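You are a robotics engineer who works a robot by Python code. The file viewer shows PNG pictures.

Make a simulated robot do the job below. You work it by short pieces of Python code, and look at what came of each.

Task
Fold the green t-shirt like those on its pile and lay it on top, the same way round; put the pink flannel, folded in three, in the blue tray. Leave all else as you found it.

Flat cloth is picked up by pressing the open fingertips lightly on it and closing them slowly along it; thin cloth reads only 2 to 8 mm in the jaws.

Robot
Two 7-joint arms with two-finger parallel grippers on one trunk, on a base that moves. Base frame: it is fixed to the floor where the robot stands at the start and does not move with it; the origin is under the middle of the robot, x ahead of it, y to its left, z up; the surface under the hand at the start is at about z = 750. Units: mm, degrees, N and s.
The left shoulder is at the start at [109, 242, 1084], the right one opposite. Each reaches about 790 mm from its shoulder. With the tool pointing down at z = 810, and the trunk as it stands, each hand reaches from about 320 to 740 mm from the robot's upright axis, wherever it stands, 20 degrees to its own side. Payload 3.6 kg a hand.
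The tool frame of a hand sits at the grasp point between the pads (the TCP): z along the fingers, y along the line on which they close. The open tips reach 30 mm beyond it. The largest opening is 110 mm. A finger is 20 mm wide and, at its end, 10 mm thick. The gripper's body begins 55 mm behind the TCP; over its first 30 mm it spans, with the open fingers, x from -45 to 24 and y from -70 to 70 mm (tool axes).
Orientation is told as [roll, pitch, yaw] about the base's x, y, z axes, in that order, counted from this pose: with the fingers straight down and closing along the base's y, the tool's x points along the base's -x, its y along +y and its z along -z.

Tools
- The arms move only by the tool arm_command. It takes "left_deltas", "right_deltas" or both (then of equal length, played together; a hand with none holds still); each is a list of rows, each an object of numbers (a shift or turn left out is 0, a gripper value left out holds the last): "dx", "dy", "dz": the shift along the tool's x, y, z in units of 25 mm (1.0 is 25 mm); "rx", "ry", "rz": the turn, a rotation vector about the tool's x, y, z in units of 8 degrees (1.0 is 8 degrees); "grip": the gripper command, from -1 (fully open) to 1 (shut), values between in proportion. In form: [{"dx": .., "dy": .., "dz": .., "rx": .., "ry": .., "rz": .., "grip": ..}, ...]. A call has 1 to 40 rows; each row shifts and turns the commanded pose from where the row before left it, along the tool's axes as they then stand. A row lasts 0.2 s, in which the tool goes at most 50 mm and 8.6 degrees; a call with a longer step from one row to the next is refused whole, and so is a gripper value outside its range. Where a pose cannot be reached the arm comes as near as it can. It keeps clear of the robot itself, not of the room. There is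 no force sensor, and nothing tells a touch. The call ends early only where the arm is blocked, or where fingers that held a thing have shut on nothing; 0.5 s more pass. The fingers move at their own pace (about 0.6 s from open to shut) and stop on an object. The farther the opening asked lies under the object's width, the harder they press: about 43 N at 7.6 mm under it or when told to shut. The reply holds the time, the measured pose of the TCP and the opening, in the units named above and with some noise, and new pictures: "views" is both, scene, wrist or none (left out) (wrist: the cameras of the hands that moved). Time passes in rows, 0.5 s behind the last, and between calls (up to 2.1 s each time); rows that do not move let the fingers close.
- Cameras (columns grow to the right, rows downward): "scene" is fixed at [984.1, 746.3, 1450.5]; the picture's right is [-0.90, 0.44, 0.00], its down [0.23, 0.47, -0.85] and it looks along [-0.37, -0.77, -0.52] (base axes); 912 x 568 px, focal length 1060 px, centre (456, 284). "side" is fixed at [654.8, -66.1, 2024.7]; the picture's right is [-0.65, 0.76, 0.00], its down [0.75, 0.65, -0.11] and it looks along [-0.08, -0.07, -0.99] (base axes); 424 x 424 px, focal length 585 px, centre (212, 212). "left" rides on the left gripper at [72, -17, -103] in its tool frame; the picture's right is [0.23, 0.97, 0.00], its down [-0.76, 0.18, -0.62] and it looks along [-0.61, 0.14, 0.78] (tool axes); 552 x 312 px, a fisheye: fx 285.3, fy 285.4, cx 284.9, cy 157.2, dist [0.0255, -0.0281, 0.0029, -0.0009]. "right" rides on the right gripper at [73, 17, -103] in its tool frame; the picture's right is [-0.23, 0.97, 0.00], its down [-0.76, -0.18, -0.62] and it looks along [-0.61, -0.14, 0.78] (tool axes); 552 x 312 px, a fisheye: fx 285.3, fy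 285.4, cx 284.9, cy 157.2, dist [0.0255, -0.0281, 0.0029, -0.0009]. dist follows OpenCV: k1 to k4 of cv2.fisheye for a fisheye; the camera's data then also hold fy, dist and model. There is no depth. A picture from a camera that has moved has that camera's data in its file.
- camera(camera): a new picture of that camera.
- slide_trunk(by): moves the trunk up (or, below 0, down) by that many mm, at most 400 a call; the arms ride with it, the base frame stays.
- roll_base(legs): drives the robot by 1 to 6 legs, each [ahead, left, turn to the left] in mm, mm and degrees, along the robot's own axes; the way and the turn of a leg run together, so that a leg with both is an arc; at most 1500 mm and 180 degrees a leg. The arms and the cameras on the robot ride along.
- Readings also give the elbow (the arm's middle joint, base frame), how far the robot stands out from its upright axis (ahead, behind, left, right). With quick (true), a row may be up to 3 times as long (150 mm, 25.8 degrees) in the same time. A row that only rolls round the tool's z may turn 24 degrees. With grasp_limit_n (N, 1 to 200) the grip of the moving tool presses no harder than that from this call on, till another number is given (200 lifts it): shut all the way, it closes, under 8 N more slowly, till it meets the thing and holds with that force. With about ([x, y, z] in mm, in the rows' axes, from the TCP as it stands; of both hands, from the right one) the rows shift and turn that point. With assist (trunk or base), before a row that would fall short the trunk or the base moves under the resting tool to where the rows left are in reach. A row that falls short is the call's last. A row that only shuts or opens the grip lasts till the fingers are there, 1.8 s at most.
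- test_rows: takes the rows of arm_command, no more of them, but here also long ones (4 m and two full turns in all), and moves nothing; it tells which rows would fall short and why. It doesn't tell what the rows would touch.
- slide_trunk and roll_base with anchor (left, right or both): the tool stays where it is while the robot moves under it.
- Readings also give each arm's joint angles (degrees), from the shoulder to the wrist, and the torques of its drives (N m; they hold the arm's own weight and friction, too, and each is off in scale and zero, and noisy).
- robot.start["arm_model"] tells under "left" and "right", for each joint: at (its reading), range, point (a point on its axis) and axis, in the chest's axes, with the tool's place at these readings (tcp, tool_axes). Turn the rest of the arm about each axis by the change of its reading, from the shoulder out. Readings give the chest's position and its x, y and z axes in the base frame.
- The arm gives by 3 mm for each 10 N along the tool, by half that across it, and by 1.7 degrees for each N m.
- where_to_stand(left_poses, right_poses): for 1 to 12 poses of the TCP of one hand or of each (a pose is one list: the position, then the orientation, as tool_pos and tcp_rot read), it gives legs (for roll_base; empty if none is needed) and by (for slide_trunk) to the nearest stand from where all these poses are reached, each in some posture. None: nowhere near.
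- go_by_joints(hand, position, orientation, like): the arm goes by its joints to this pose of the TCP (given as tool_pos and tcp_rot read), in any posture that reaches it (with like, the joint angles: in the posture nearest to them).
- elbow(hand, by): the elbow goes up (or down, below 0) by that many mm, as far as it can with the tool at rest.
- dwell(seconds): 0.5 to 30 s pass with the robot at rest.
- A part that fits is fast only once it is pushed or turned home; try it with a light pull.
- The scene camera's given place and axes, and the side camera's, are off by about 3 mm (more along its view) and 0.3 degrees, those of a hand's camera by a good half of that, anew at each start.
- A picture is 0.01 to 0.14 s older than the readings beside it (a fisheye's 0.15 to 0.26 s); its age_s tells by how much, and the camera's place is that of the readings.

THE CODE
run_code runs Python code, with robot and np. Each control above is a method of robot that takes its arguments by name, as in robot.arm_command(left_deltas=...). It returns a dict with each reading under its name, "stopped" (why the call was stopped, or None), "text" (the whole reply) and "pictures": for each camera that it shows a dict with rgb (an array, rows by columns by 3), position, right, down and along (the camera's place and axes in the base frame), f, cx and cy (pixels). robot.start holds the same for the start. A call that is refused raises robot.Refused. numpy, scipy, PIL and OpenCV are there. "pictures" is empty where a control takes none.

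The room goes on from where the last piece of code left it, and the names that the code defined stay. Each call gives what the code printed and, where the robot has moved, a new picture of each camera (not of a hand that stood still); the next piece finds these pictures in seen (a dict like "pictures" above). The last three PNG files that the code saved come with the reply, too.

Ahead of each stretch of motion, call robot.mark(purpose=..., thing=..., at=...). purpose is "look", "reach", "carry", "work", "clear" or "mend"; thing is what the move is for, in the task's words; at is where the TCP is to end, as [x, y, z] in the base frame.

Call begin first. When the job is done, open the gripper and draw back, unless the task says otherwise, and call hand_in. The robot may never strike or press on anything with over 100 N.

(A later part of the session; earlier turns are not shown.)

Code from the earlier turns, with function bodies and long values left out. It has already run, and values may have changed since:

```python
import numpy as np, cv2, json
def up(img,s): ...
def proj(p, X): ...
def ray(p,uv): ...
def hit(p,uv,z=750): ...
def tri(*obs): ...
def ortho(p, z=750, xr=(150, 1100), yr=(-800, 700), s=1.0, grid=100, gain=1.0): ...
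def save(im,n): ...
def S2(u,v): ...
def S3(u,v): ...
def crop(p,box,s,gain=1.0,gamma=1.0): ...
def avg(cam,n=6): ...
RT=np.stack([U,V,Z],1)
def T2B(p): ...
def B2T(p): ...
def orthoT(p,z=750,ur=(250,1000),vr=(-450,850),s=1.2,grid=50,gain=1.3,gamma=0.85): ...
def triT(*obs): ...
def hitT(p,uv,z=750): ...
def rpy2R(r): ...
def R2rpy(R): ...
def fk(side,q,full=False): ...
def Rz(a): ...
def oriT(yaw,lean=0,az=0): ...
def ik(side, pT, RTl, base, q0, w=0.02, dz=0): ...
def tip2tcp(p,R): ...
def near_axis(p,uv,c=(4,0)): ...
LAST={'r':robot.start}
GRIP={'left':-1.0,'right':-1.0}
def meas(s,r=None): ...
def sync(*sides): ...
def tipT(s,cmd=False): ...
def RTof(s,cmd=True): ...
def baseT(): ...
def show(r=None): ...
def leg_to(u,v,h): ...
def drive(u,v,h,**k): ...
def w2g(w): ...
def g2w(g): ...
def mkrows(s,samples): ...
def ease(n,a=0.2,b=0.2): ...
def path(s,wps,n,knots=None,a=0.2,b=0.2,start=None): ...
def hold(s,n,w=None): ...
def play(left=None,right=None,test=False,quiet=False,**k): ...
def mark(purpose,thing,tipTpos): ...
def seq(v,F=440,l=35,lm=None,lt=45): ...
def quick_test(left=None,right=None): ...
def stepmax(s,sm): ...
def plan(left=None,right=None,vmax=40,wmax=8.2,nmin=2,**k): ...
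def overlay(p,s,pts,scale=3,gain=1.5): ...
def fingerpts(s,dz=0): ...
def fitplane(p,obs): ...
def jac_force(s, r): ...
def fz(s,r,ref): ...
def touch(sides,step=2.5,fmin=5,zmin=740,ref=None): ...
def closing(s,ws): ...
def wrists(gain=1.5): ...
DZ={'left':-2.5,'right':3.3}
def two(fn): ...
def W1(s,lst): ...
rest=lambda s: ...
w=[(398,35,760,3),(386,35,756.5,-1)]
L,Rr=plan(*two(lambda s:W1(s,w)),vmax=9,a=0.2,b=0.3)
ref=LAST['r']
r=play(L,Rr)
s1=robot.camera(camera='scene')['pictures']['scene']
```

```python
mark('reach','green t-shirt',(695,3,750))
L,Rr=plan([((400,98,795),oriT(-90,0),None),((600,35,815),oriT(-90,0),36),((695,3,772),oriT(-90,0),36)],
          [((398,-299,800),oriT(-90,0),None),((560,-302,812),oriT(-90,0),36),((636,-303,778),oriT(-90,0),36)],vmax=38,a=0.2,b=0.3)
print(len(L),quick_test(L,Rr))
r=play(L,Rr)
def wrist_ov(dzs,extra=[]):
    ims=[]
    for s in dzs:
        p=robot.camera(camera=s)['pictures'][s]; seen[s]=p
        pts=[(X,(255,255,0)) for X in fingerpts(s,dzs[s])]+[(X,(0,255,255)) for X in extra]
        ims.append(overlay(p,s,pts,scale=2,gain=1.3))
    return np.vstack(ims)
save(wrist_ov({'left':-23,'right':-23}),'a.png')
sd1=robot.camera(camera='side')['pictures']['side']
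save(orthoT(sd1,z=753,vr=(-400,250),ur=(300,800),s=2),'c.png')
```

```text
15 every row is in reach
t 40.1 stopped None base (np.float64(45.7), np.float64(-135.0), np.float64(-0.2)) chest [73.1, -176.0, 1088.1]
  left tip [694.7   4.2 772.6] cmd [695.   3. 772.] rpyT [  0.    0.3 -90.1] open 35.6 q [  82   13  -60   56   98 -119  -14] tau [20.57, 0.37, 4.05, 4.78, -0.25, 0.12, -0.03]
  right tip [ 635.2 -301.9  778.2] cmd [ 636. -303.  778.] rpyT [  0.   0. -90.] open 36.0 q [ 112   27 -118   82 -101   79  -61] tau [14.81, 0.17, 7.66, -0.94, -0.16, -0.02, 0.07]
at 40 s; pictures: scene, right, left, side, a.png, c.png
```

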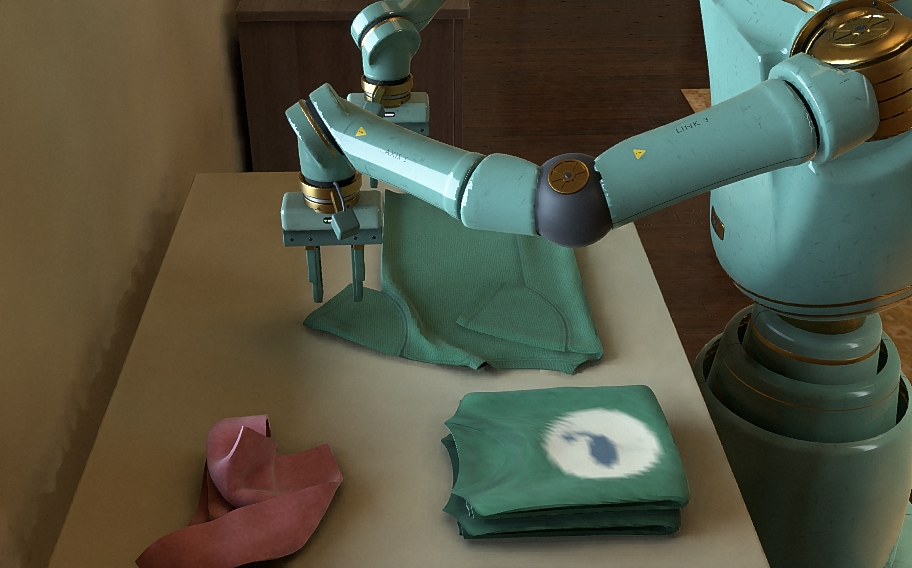

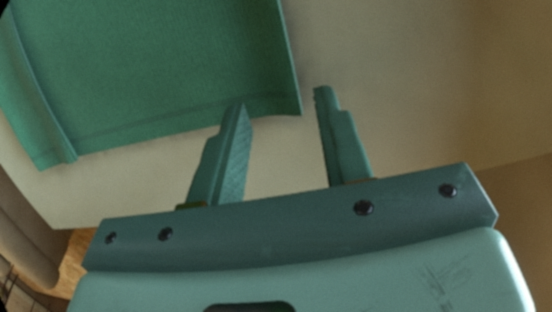

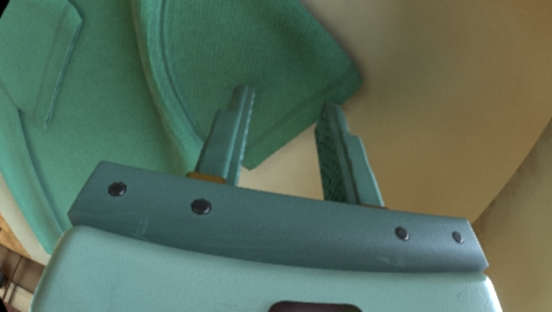

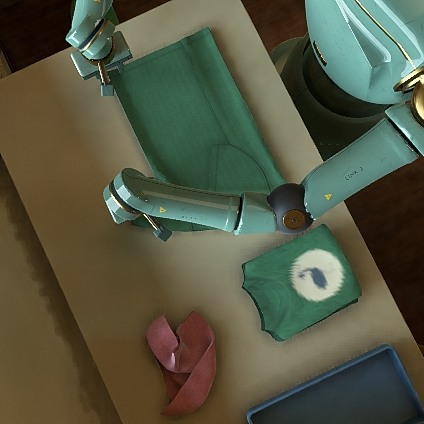

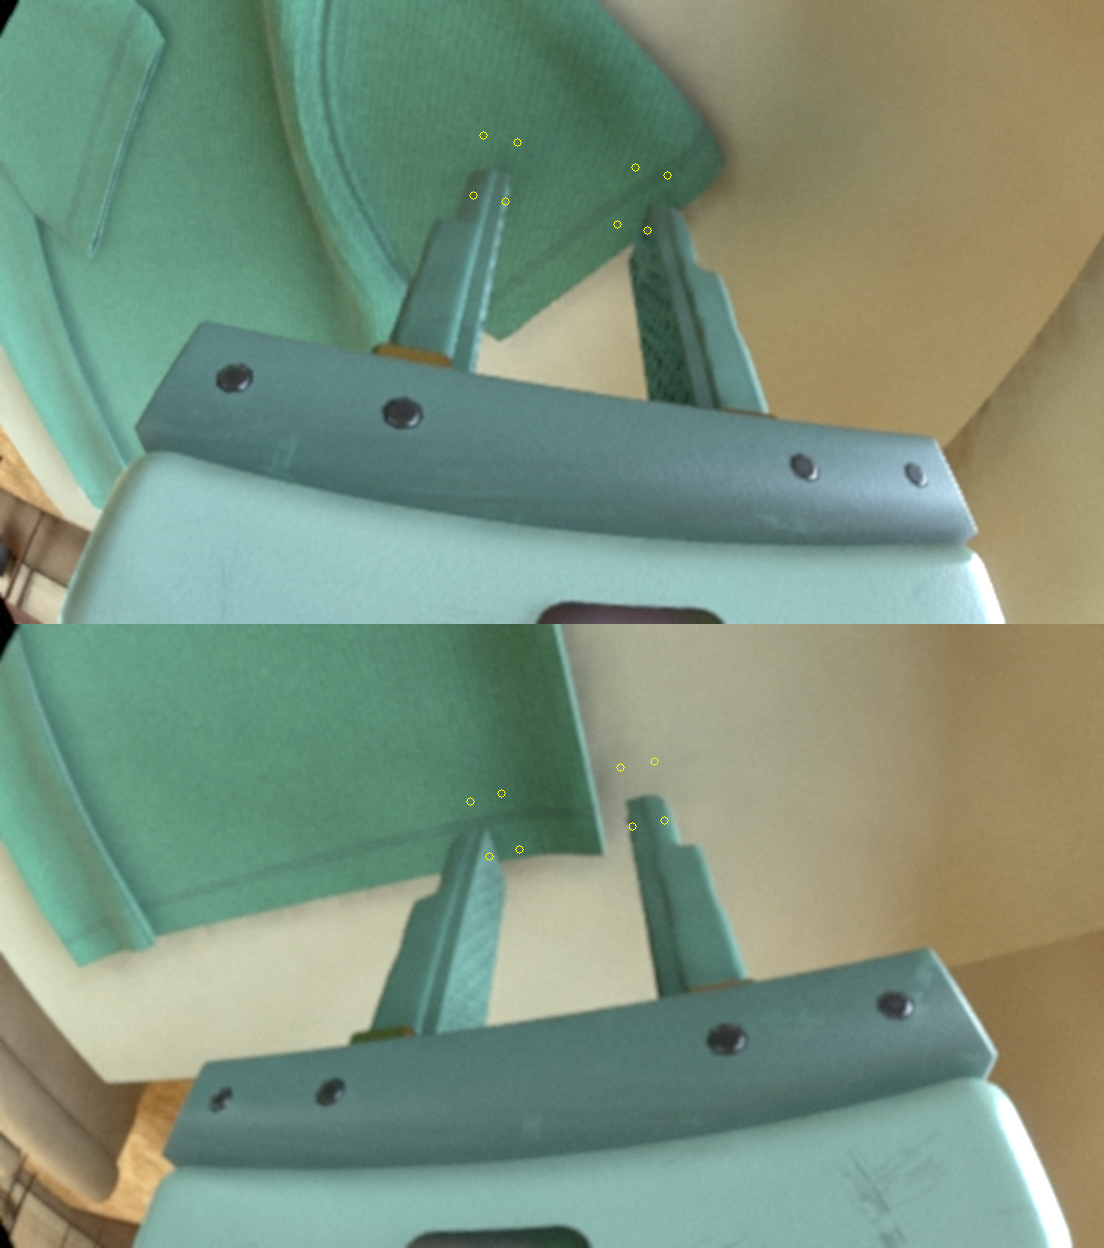

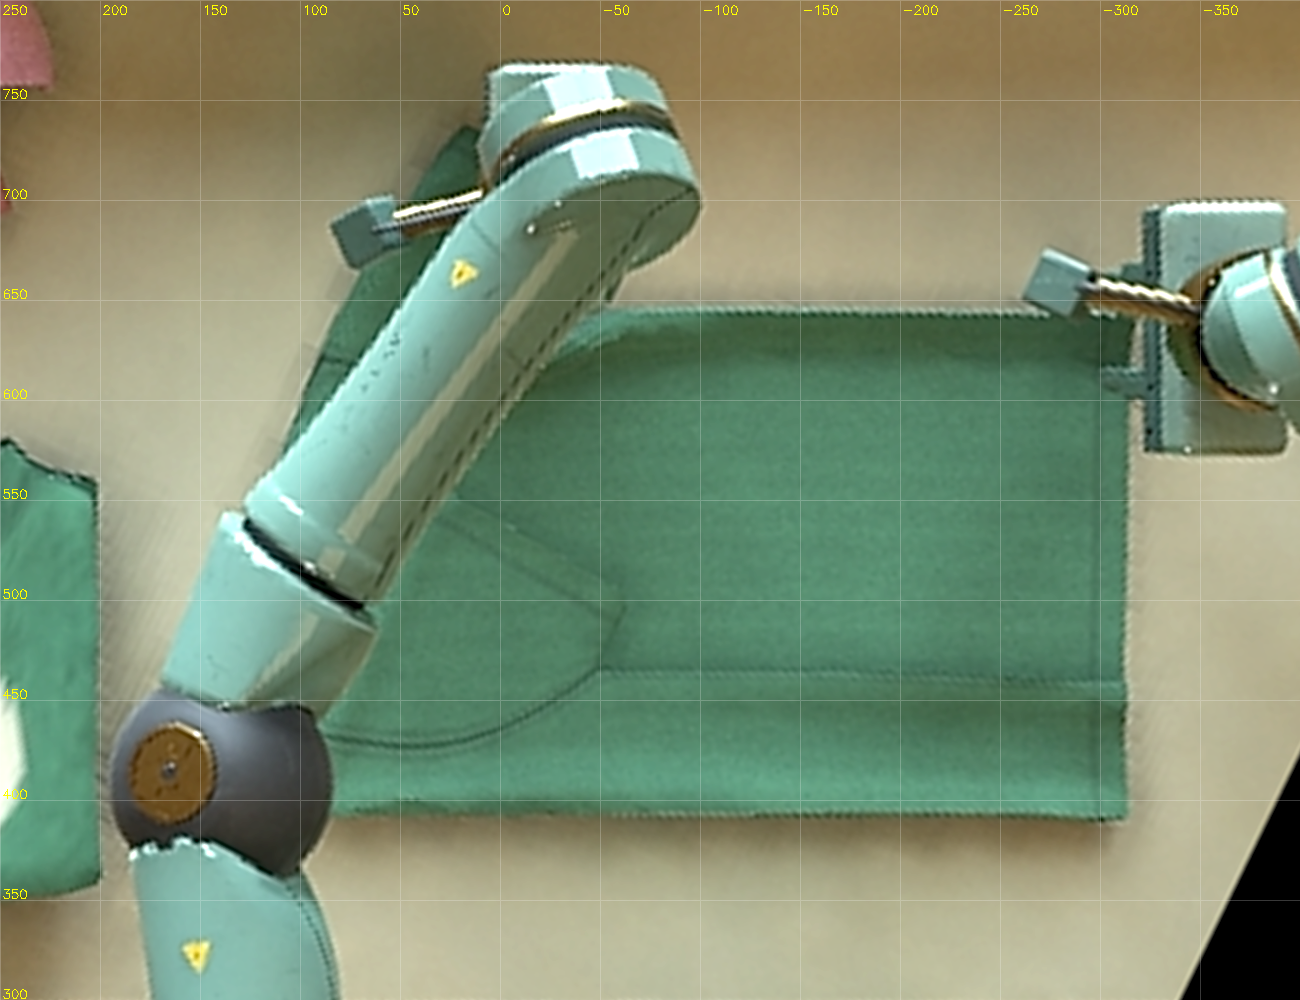

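```python
ref=LAST['r']
L=path('left',[((694,3,744.5),oriT(-90),None)],5,a=0.2,b=0.6); Rr=path('right',[((636,-300,750),oriT(-90),None)],5,a=0.2,b=0.6)
r=play(L,Rr); F=[fz(s,r,ref) for s in ('left','right')]; print(F)
def closing_fixed(s,ws,fixed_dir,wend=3):
    # the finger on the side 'fixed_dir' (table frame) stays where it is
    w0=g2w(GRIP[s]); p=tipT(s,True); d=np.array(fixed_dir,float)
    return [(p+d*(w0-max(w,wend))/2,RTof(s),w) for w in ws]
if min(F)>2.5:
    ws=[31,26,21,16,11,0]
    r=play(closing_fixed('left',ws,(-1,0,0)),closing_fixed('right',ws,(-1,0,0)))
save(wrists(1.3),'b.png')
```

```text
t 41.3 stopped None base (np.float64(45.7), np.float64(-135.0), np.float64(-0.2)) chest [71.8, -175.5, 1088.3]
  left tip [693.1   3.8 748.5] cmd [694.    3.  744.5] rpyT [  0.2  -0.3 -90.2] open 35.6 q [  79   12  -60   55   94 -115  -17] tau [16.3, -0.46, 2.29, 4.09, 0.04, 0.08, -0.1]
  right tip [ 635.  -299.8  753.8] cmd [ 636. -300.  750.] rpyT [  0.   0. -90.] open 36.3 q [ 109   25 -119   80 -102   76  -60] tau [11.09, -0.8, 5.56, -1.01, -0.18, -0.22, 0.06]
[7.586799521686917, 7.656661458931848]
t 43.1 stopped None base (np.float64(45.7), np.float64(-135.0), np.float64(-0.2)) chest [72.3, -175.6, 1088.0]
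  left tip [677.5   3.5 748.4] cmd [677.5   3.  744.5] rpyT [  0.4  -0.1 -90.2] open 2.6 q [  78   15  -61   62   96 -117  -12] tau [16.27, -0.54, 2.72, 3.76, 0.11, -0.06, -0.04]
  right tip [ 620.6 -298.9  754. ] cmd [ 619.5 -300.   750. ] rpyT [  0.5   0.  -89.9] open 3.3 q [ 110   27 -119   85 -104   75  -56] tau [10.52, -0.22, 4.55, -0.17, 0.21, 0.24, 0.02]
at 43 s; pictures: scene, right, left, side, b.png
```

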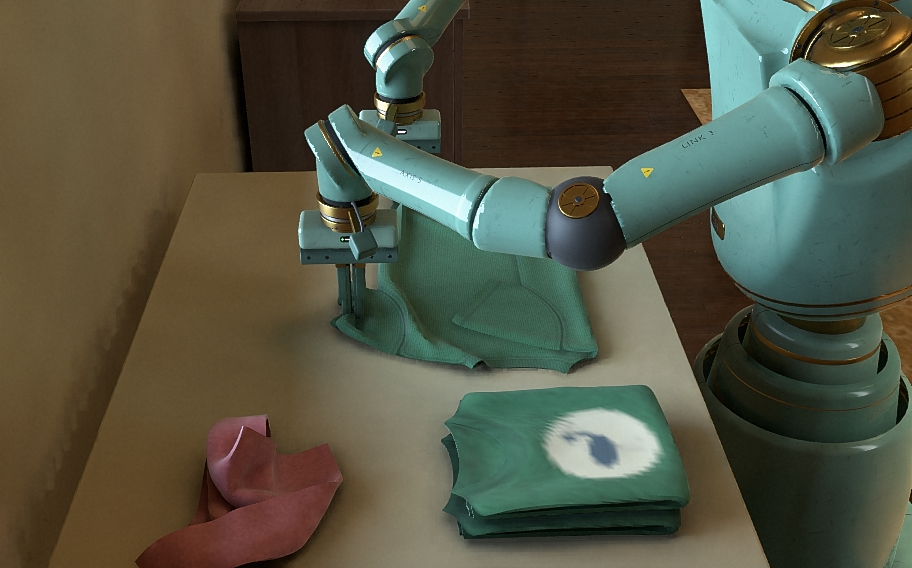

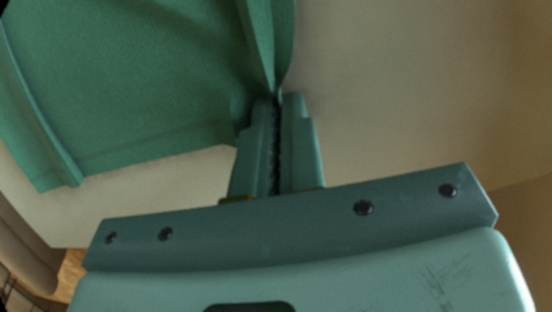

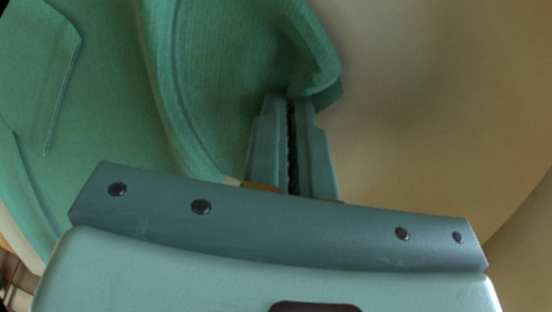

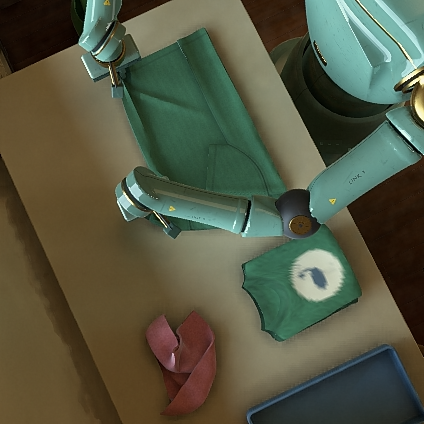

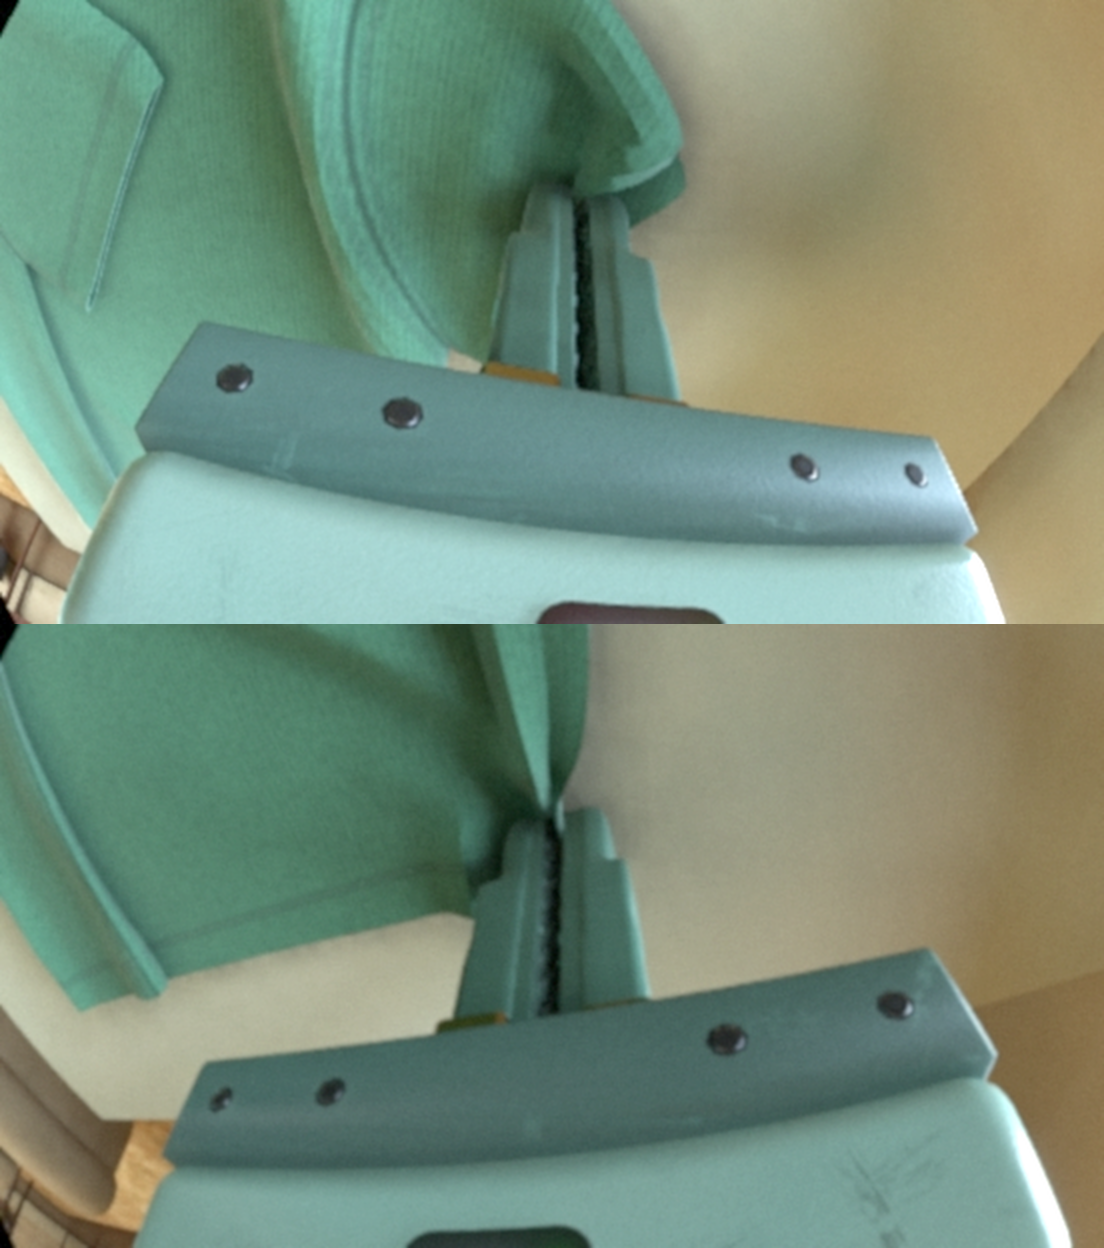

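```python
sd1=robot.camera(camera='side')['pictures']['side']
def edge_u(p,v,u0,u1,z=753):
    us=np.arange(u0,u1,0.5); W=np.stack([us,np.full_like(us,v),np.full_like(us,z)],-1)@RT.T
    uv=proj(p,W).astype(np.float32); c=cv2.remap(p['rgb'],uv[None,:,0],uv[None,:,1],cv2.INTER_LINEAR)[0].astype(float)
    g=(c[:,1]-c[:,0])/(c.sum(1)+1); m=g>0.07
    return (us[m][0],us[m][-1]) if m.any() else None
for v in (20,-50,-150,-250,-300): print(v,edge_u(sd1,v,330,780))
save(orthoT(sd1,z=753,vr=(-400,250),ur=(300,800),s=2),'c.png')
```

```text
20 (np.float64(398.0), np.float64(703.5))
-50 (np.float64(398.0), np.float64(739.5))
-150 (np.float64(397.5), np.float64(648.0))
-250 (np.float64(399.5), np.float64(639.5))
-300 (np.float64(398.0), np.float64(622.0))
at 43 s; pictures: c.png
```

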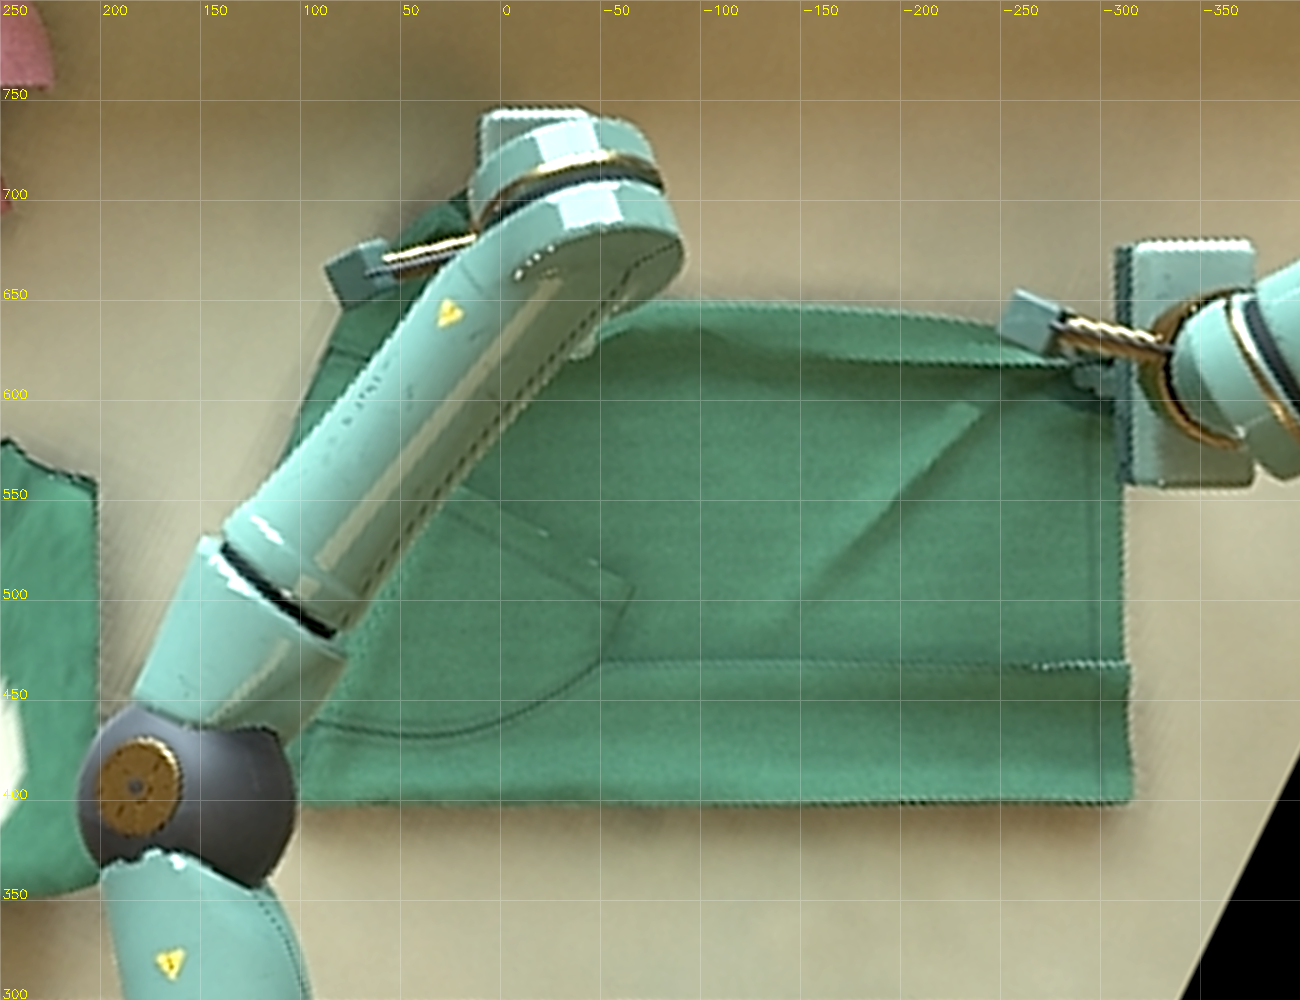

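```python
mark('work','green t-shirt',(479,3,762))
def arc(s,R0_,R1,v,lean,zend,uf=582):
    w=[]
    for th in (22,45,68,90,112,135,158,180):
        t=th/180; R=R0_+(R1-R0_)*min(1,t*2.5); a=np.radians(th)
        w.append(((uf+R*np.cos(a),v,750.5+DZ[s]+R*0.93*np.sin(a)+(zend-750.5)*t),oriT(-90,lean*t),None))
    return w
kn=np.arange(9)
L=path('left',arc('left',95.5,103,3,22,764),16,knots=kn); Rr=path('right',arc('right',37.5,41,-300,30,766),16,knots=kn)
print(quick_test(L,Rr))
r=play(L,Rr)
sd1=robot.camera(camera='side')['pictures']['side']; s1=robot.camera(camera='scene')['pictures']['scene']
for v in (80,20,-50,-150,-250,-300): print(v,edge_u(sd1,v,330,780,756))
save(crop(s1,(330,130,730,430),3,1.2,0.8),'a.png'); save(wrists(1.3),'b.png')
save(orthoT(sd1,z=756,vr=(-400,250),ur=(300,700),s=2),'c.png')
```

```text
every row is in reach
t 46.8 stopped None base (np.float64(45.7), np.float64(-135.0), np.float64(-0.2)) chest [72.9, -175.9, 1088.3]
  left tip [477.5   4.1 761.9] cmd [479.    3.  761.5] rpyT [ 21.9   0.  -90. ] open 2.6 q [  65   40  -76  134   80 -124   36] tau [12.33, 2.33, 4.33, 4.85, -0.51, -0.13, -0.11]
  right tip [ 540.2 -298.9  769.8] cmd [ 541.  -300.   769.3] rpyT [ 30.1  -0.2 -90.1] open 3.3 q [ 115   37 -129  129 -160   78   -2] tau [10.5, -0.74, 6.51, 0.58, -0.46, 0.09, 0.04]
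80 (np.float64(330.0), np.float64(580.0))
20 (np.float64(330.0), np.float64(574.0))
-50 (np.float64(330.0), np.float64(573.5))
-150 (np.float64(398.0), np.float64(576.5))
-250 (np.float64(399.5), np.float64(577.0))
-300 (np.float64(398.5), np.float64(576.5))
at 47 s; pictures: scene, right, left, side, a.png, b.png, c.png
```

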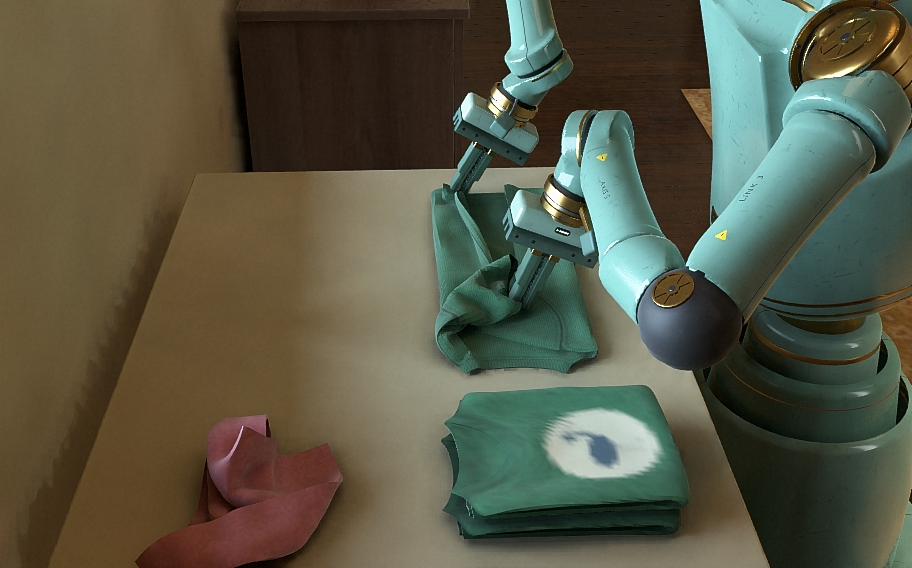

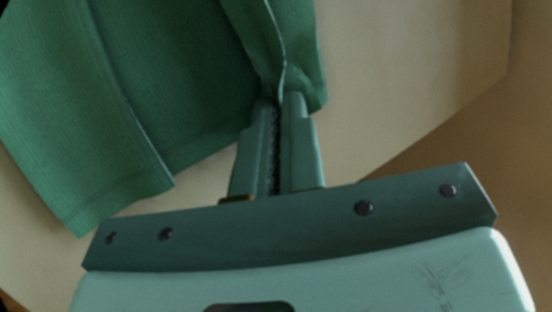

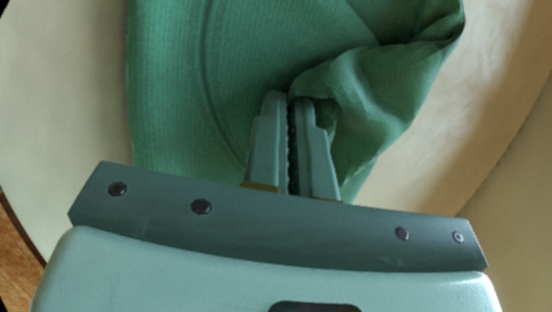

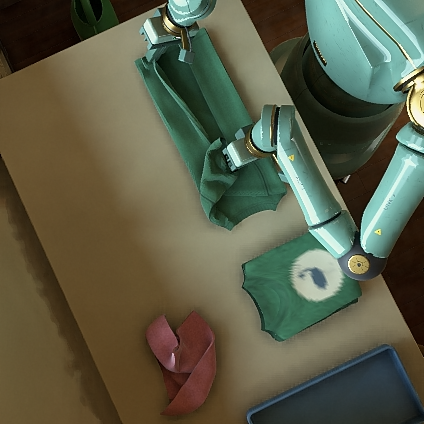

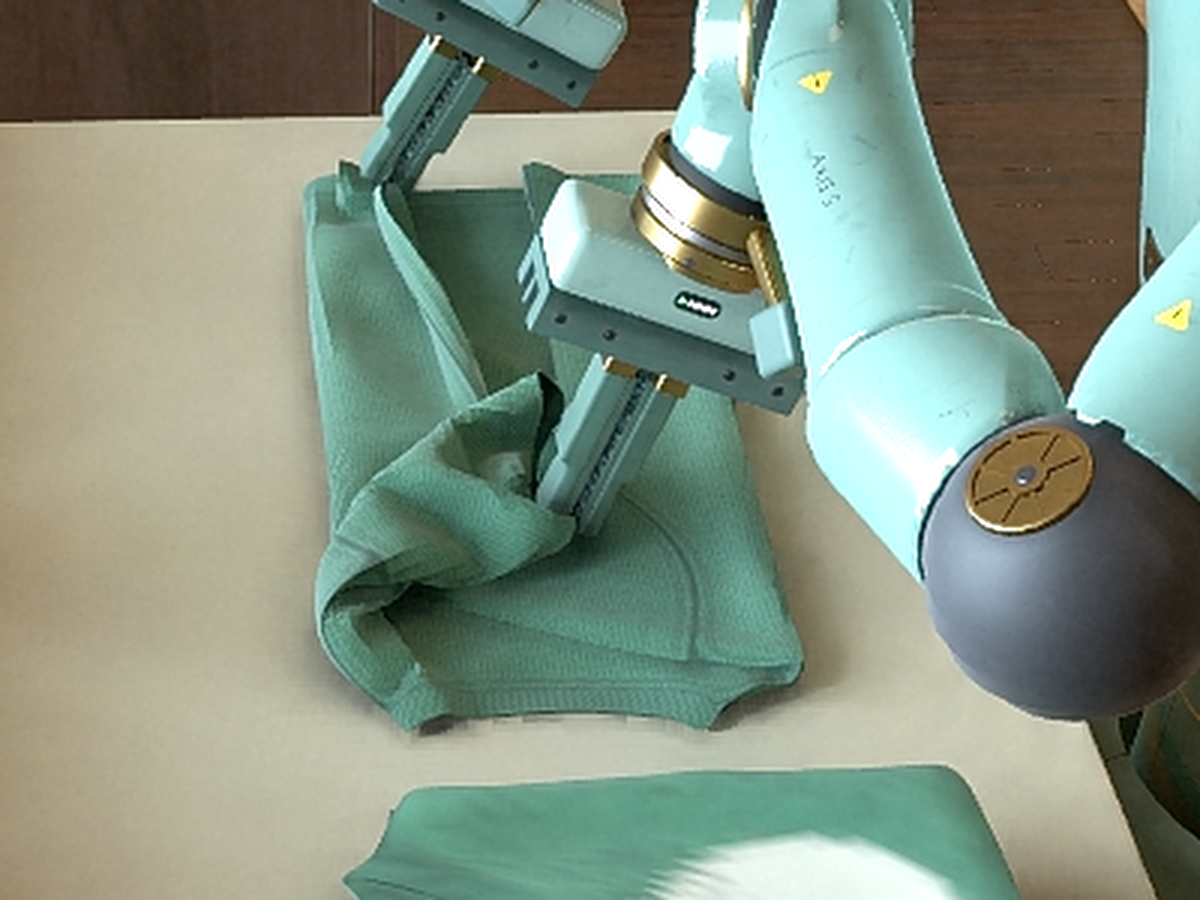

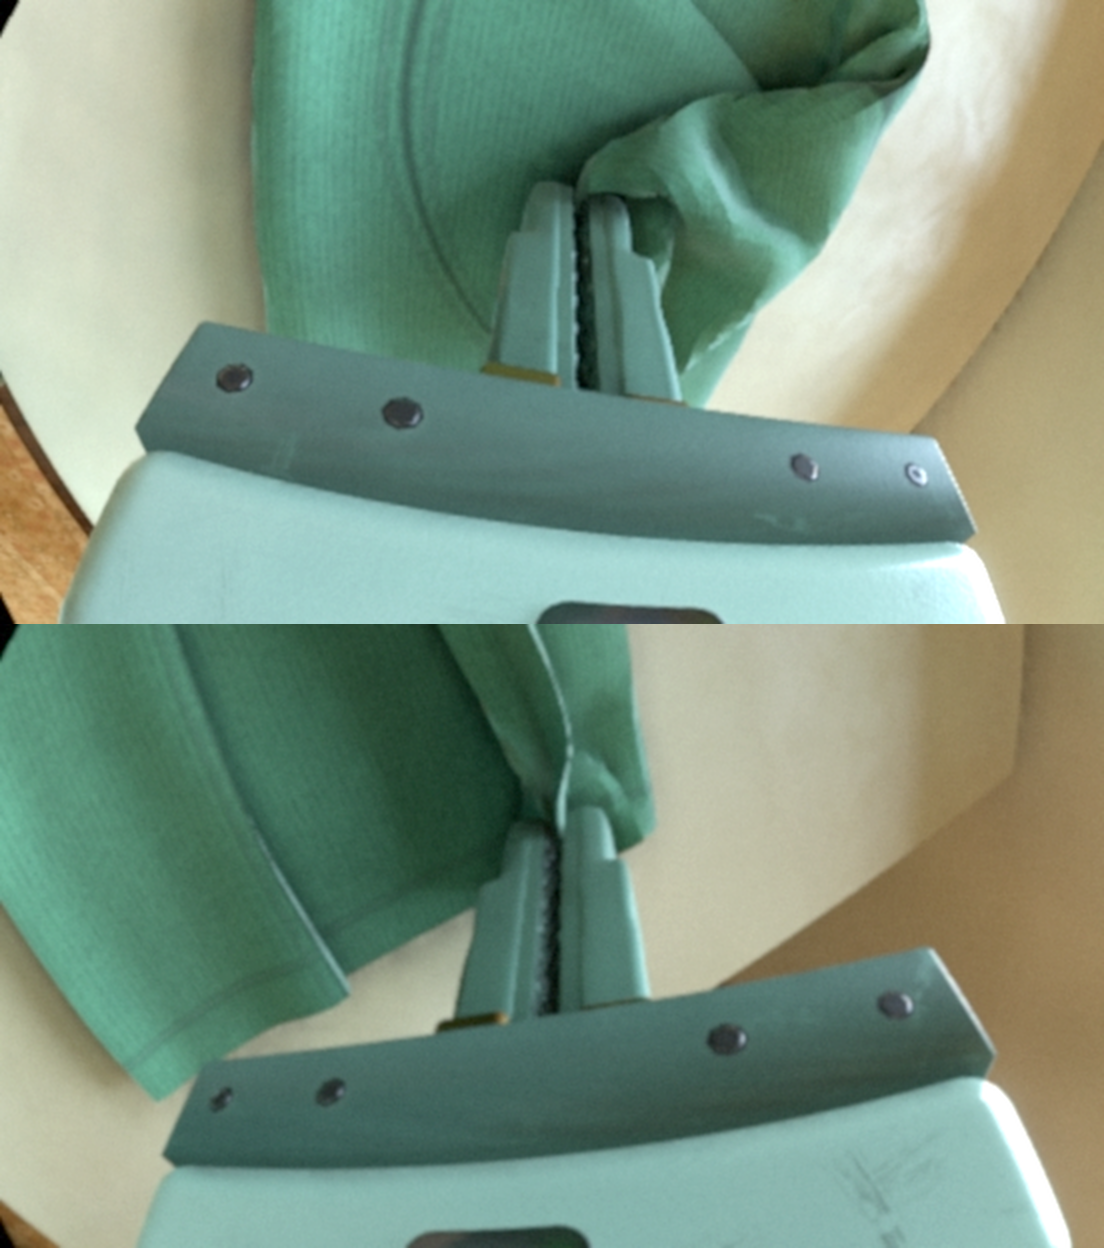

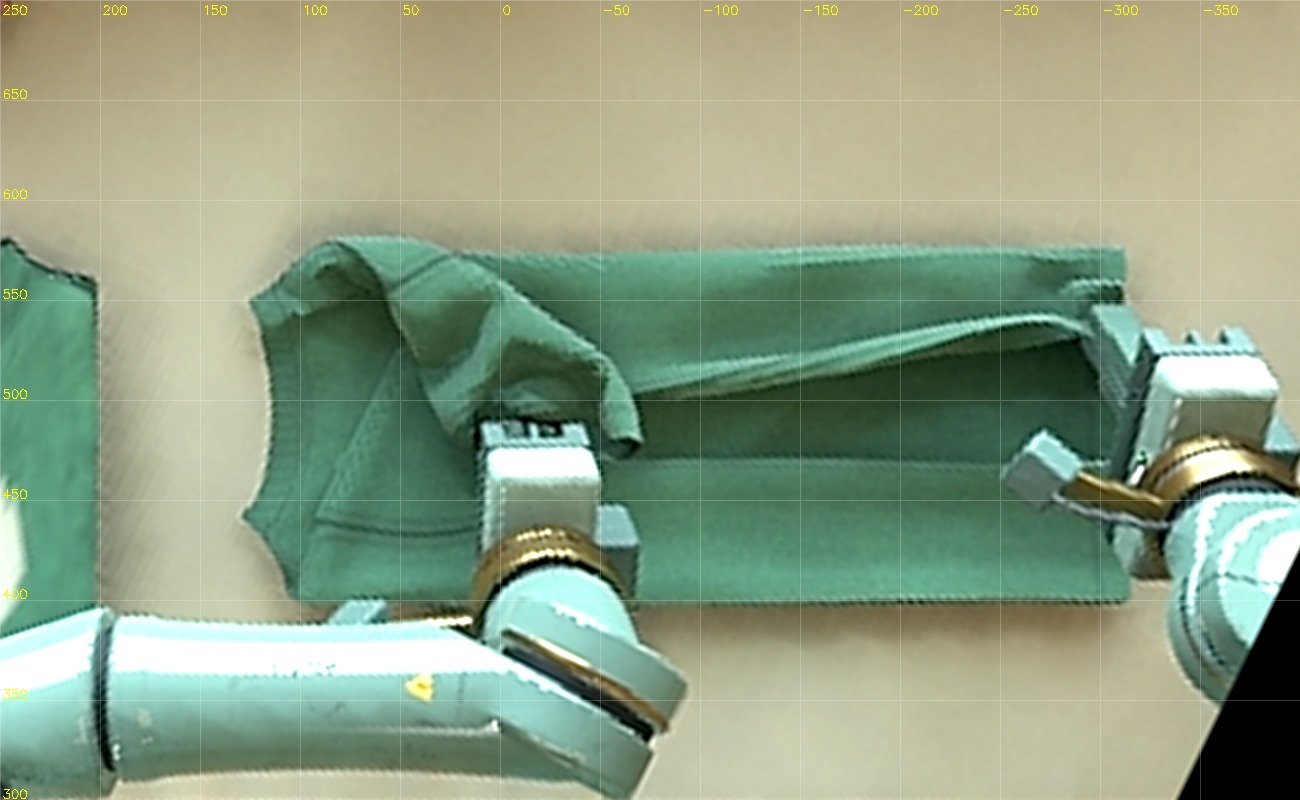

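```python
r=play(closing('left',[14,26]),closing('right',[14,26]),quiet=True)
s0=robot.camera(camera='scene')['pictures']['scene']
L=path('left',[((455,3,756),oriT(-90,10),None),((425,3,754.5),oriT(-90,0),None)],7,a=0.2,b=0.3)
Rr=path('right',[((515,-300,763),oriT(-90,14),None),((490,-300,760),oriT(-90,0),None)],7,a=0.2,b=0.3)
print(quick_test(L,Rr))
ref=LAST['r']; r=play(L,Rr); print([fz(s,r,ref) for s in ('left','right')])
sd1=robot.camera(camera='side')['pictures']['side']; s1=robot.camera(camera='scene')['pictures']['scene']
save(np.vstack([crop(s0,(380,160,680,400),3,1.2,0.8),crop(s1,(380,160,680,400),3,1.2,0.8)]),'a.png'); save(wrists(1.3),'b.png')
save(orthoT(sd1,z=756,vr=(-400,250),ur=(300,700),s=2),'c.png')
```

```text
every row is in reach
t 54.8 stopped None base (np.float64(45.7), np.float64(-135.0), np.float64(-0.2)) chest [72.7, -175.9, 1088.8]
  left tip [423.3   3.1 755.7] cmd [425.    3.  754.5] rpyT [ -0.1   0.  -90. ] open 25.4 q [  69   40  -76  130  107 -124   38] tau [13.12, 1.18, 4.15, 3.74, -0.09, -0.08, -0.01]
  right tip [ 489.5 -298.8  760.3] cmd [ 490. -300.  760.] rpyT [  0.2   0.2 -89.9] open 26.4 q [ 116   37 -125  119 -115   72  -30] tau [11.32, -0.22, 7.05, 0.37, -0.11, 0.11, 0.09]
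[-0.14968512204575146, -2.854781213358732]
at 55 s; pictures: scene, right, left, side, a.png, b.png, c.png
```

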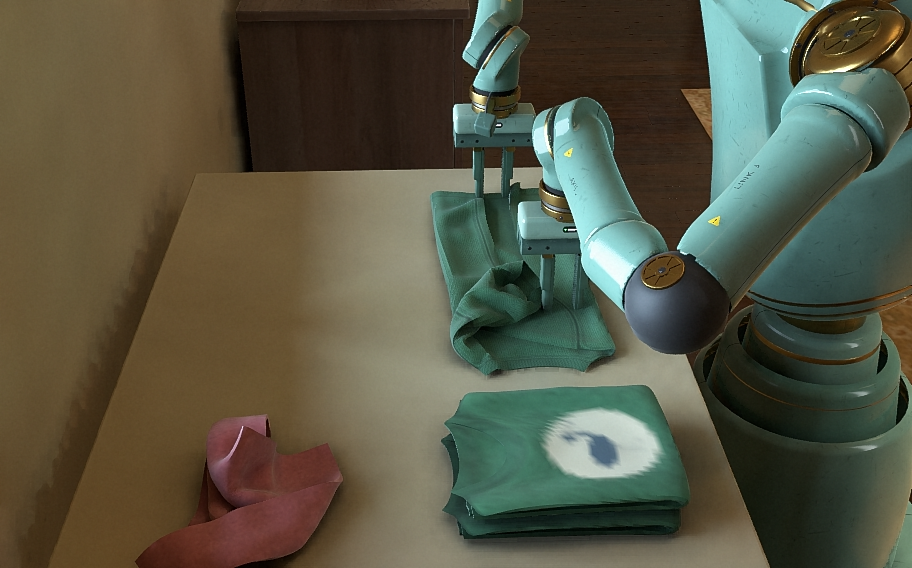

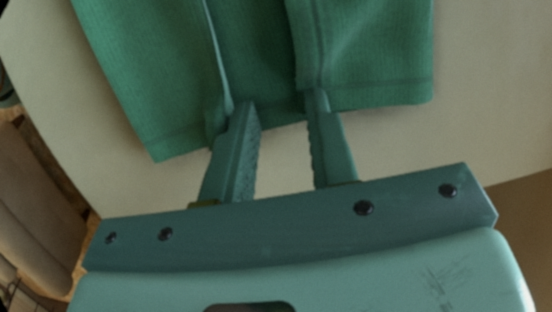

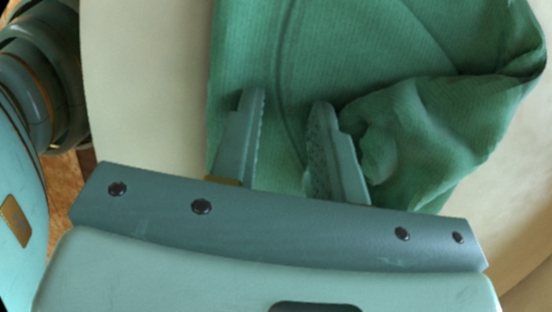

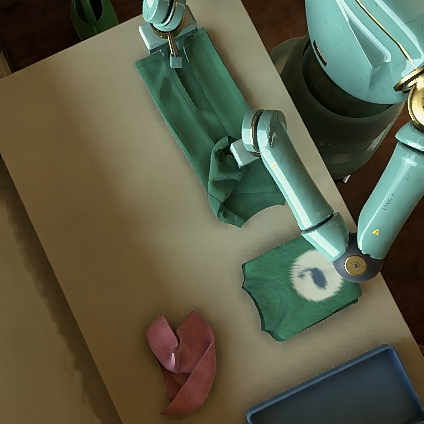

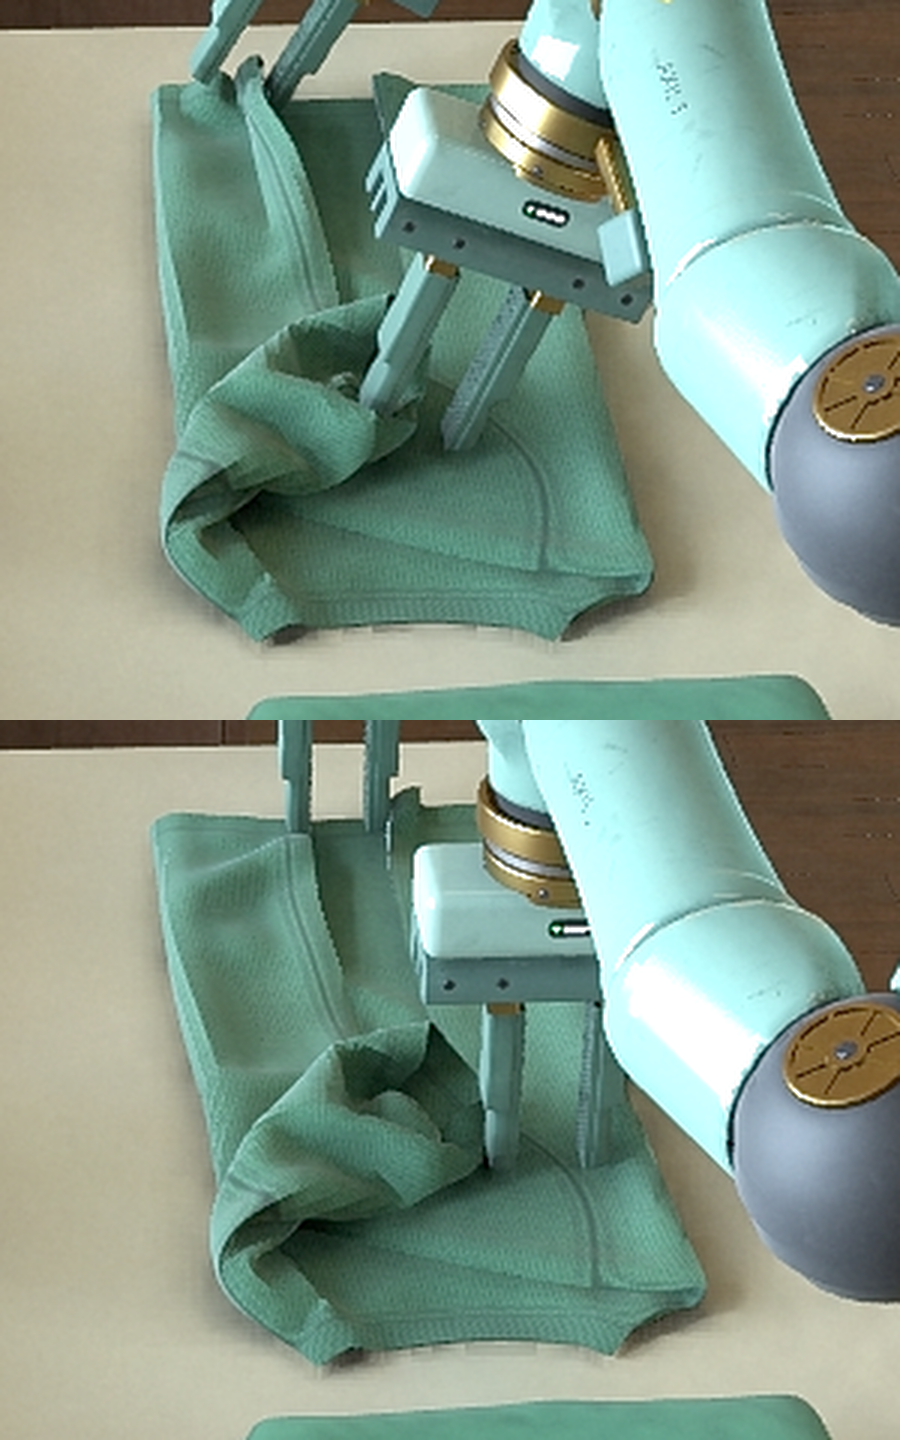

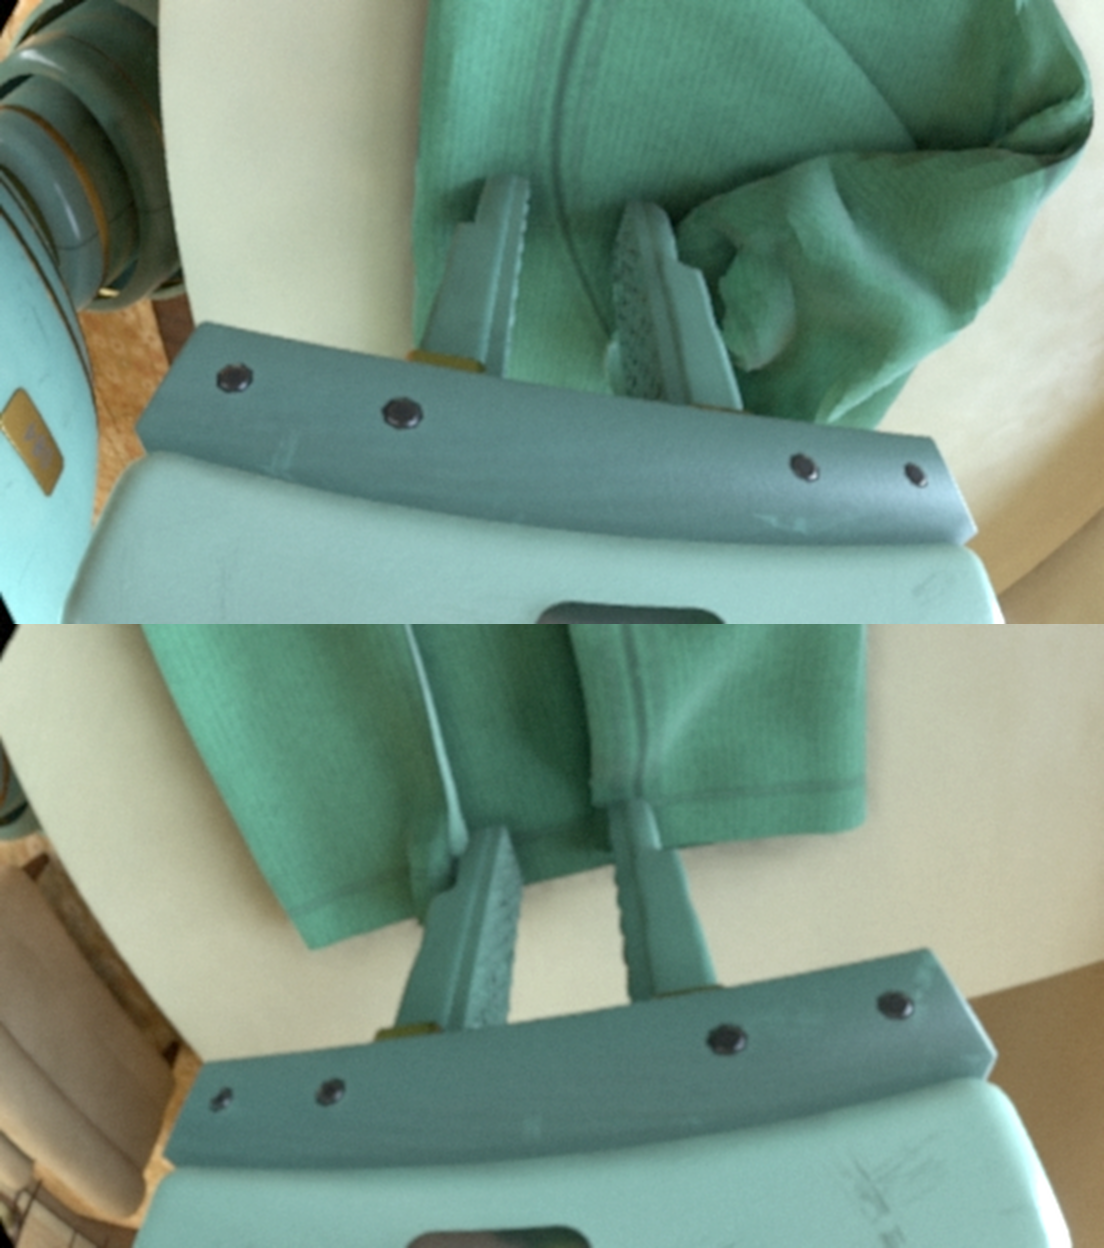

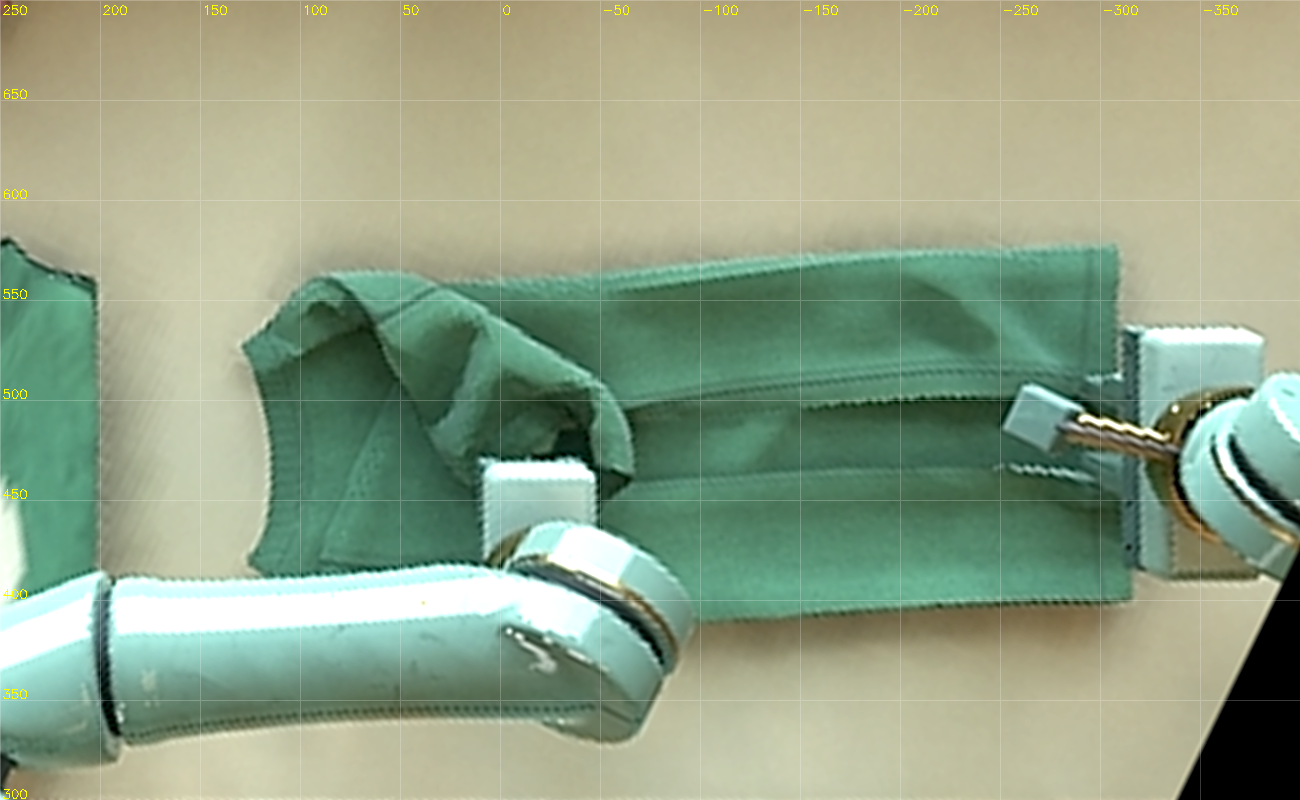

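```python
show()
mark('clear','green t-shirt',(470,40,830))
L,Rr=plan([((422,6,785),oriT(-90,0),None),((470,40,830),oriT(-90,0),None)],[((490,-300,790),oriT(-90,0),None),((480,-280,835),oriT(-90,0),None)],vmax=25,a=0.3,b=0.3)
print(quick_test(L,Rr))
r=play(L,Rr)
s1=avg('scene',3); sd1=avg('side',3); pl=avg('left',3); pr=avg('right',2)
save(crop(s1,(420,220,640,400),6,1.2,0.8),'a.png'); save(crop(pl,(0,0,552,312),3,1.3,0.8),'b.png')
save(orthoT(sd1,z=756,vr=(-400,250),ur=(300,700),s=2),'c.png')
```

```text
t 54.8 stopped None base (np.float64(45.7), np.float64(-135.0), np.float64(-0.2)) chest [72.7, -175.9, 1088.8]
  left tip [423.3   3.1 755.7] cmd [425.    3.  754.5] rpyT [ -0.1   0.  -90. ] open 25.4 q [  69   40  -76  130  107 -124   38] tau [13.12, 1.18, 4.15, 3.74, -0.09, -0.08, -0.01]
  right tip [ 489.5 -298.8  760.3] cmd [ 490. -300.  760.] rpyT [  0.2   0.2 -89.9] open 26.4 q [ 116   37 -125  119 -115   72  -30] tau [11.32, -0.22, 7.05, 0.37, -0.11, 0.11, 0.09]
every row is in reach
t 56.8 stopped None base (np.float64(45.7), np.float64(-135.0), np.float64(-0.2)) chest [72.8, -175.9, 1088.4]
  left tip [469.1  41.  831. ] cmd [470.  40. 830.] rpyT [ -0.1   0.1 -89.9] open 25.4 q [  81   45  -70  126  124 -127   33] tau [14.64, 1.03, 5.06, 2.26, -0.05, -0.05, -0.04]
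  right tip [ 479.1 -279.3  835. ] cmd [ 480. -280.  835.] rpyT [  0.3   0.2 -89.9] open 26.4 q [ 125   37 -119  123 -108   80  -31] tau [10.82, -1.02, 7.43, -0.8, 0.0, 0.08, -0.01]
at 57 s; pictures: scene, right, left, side, a.png, b.png, c.png
```

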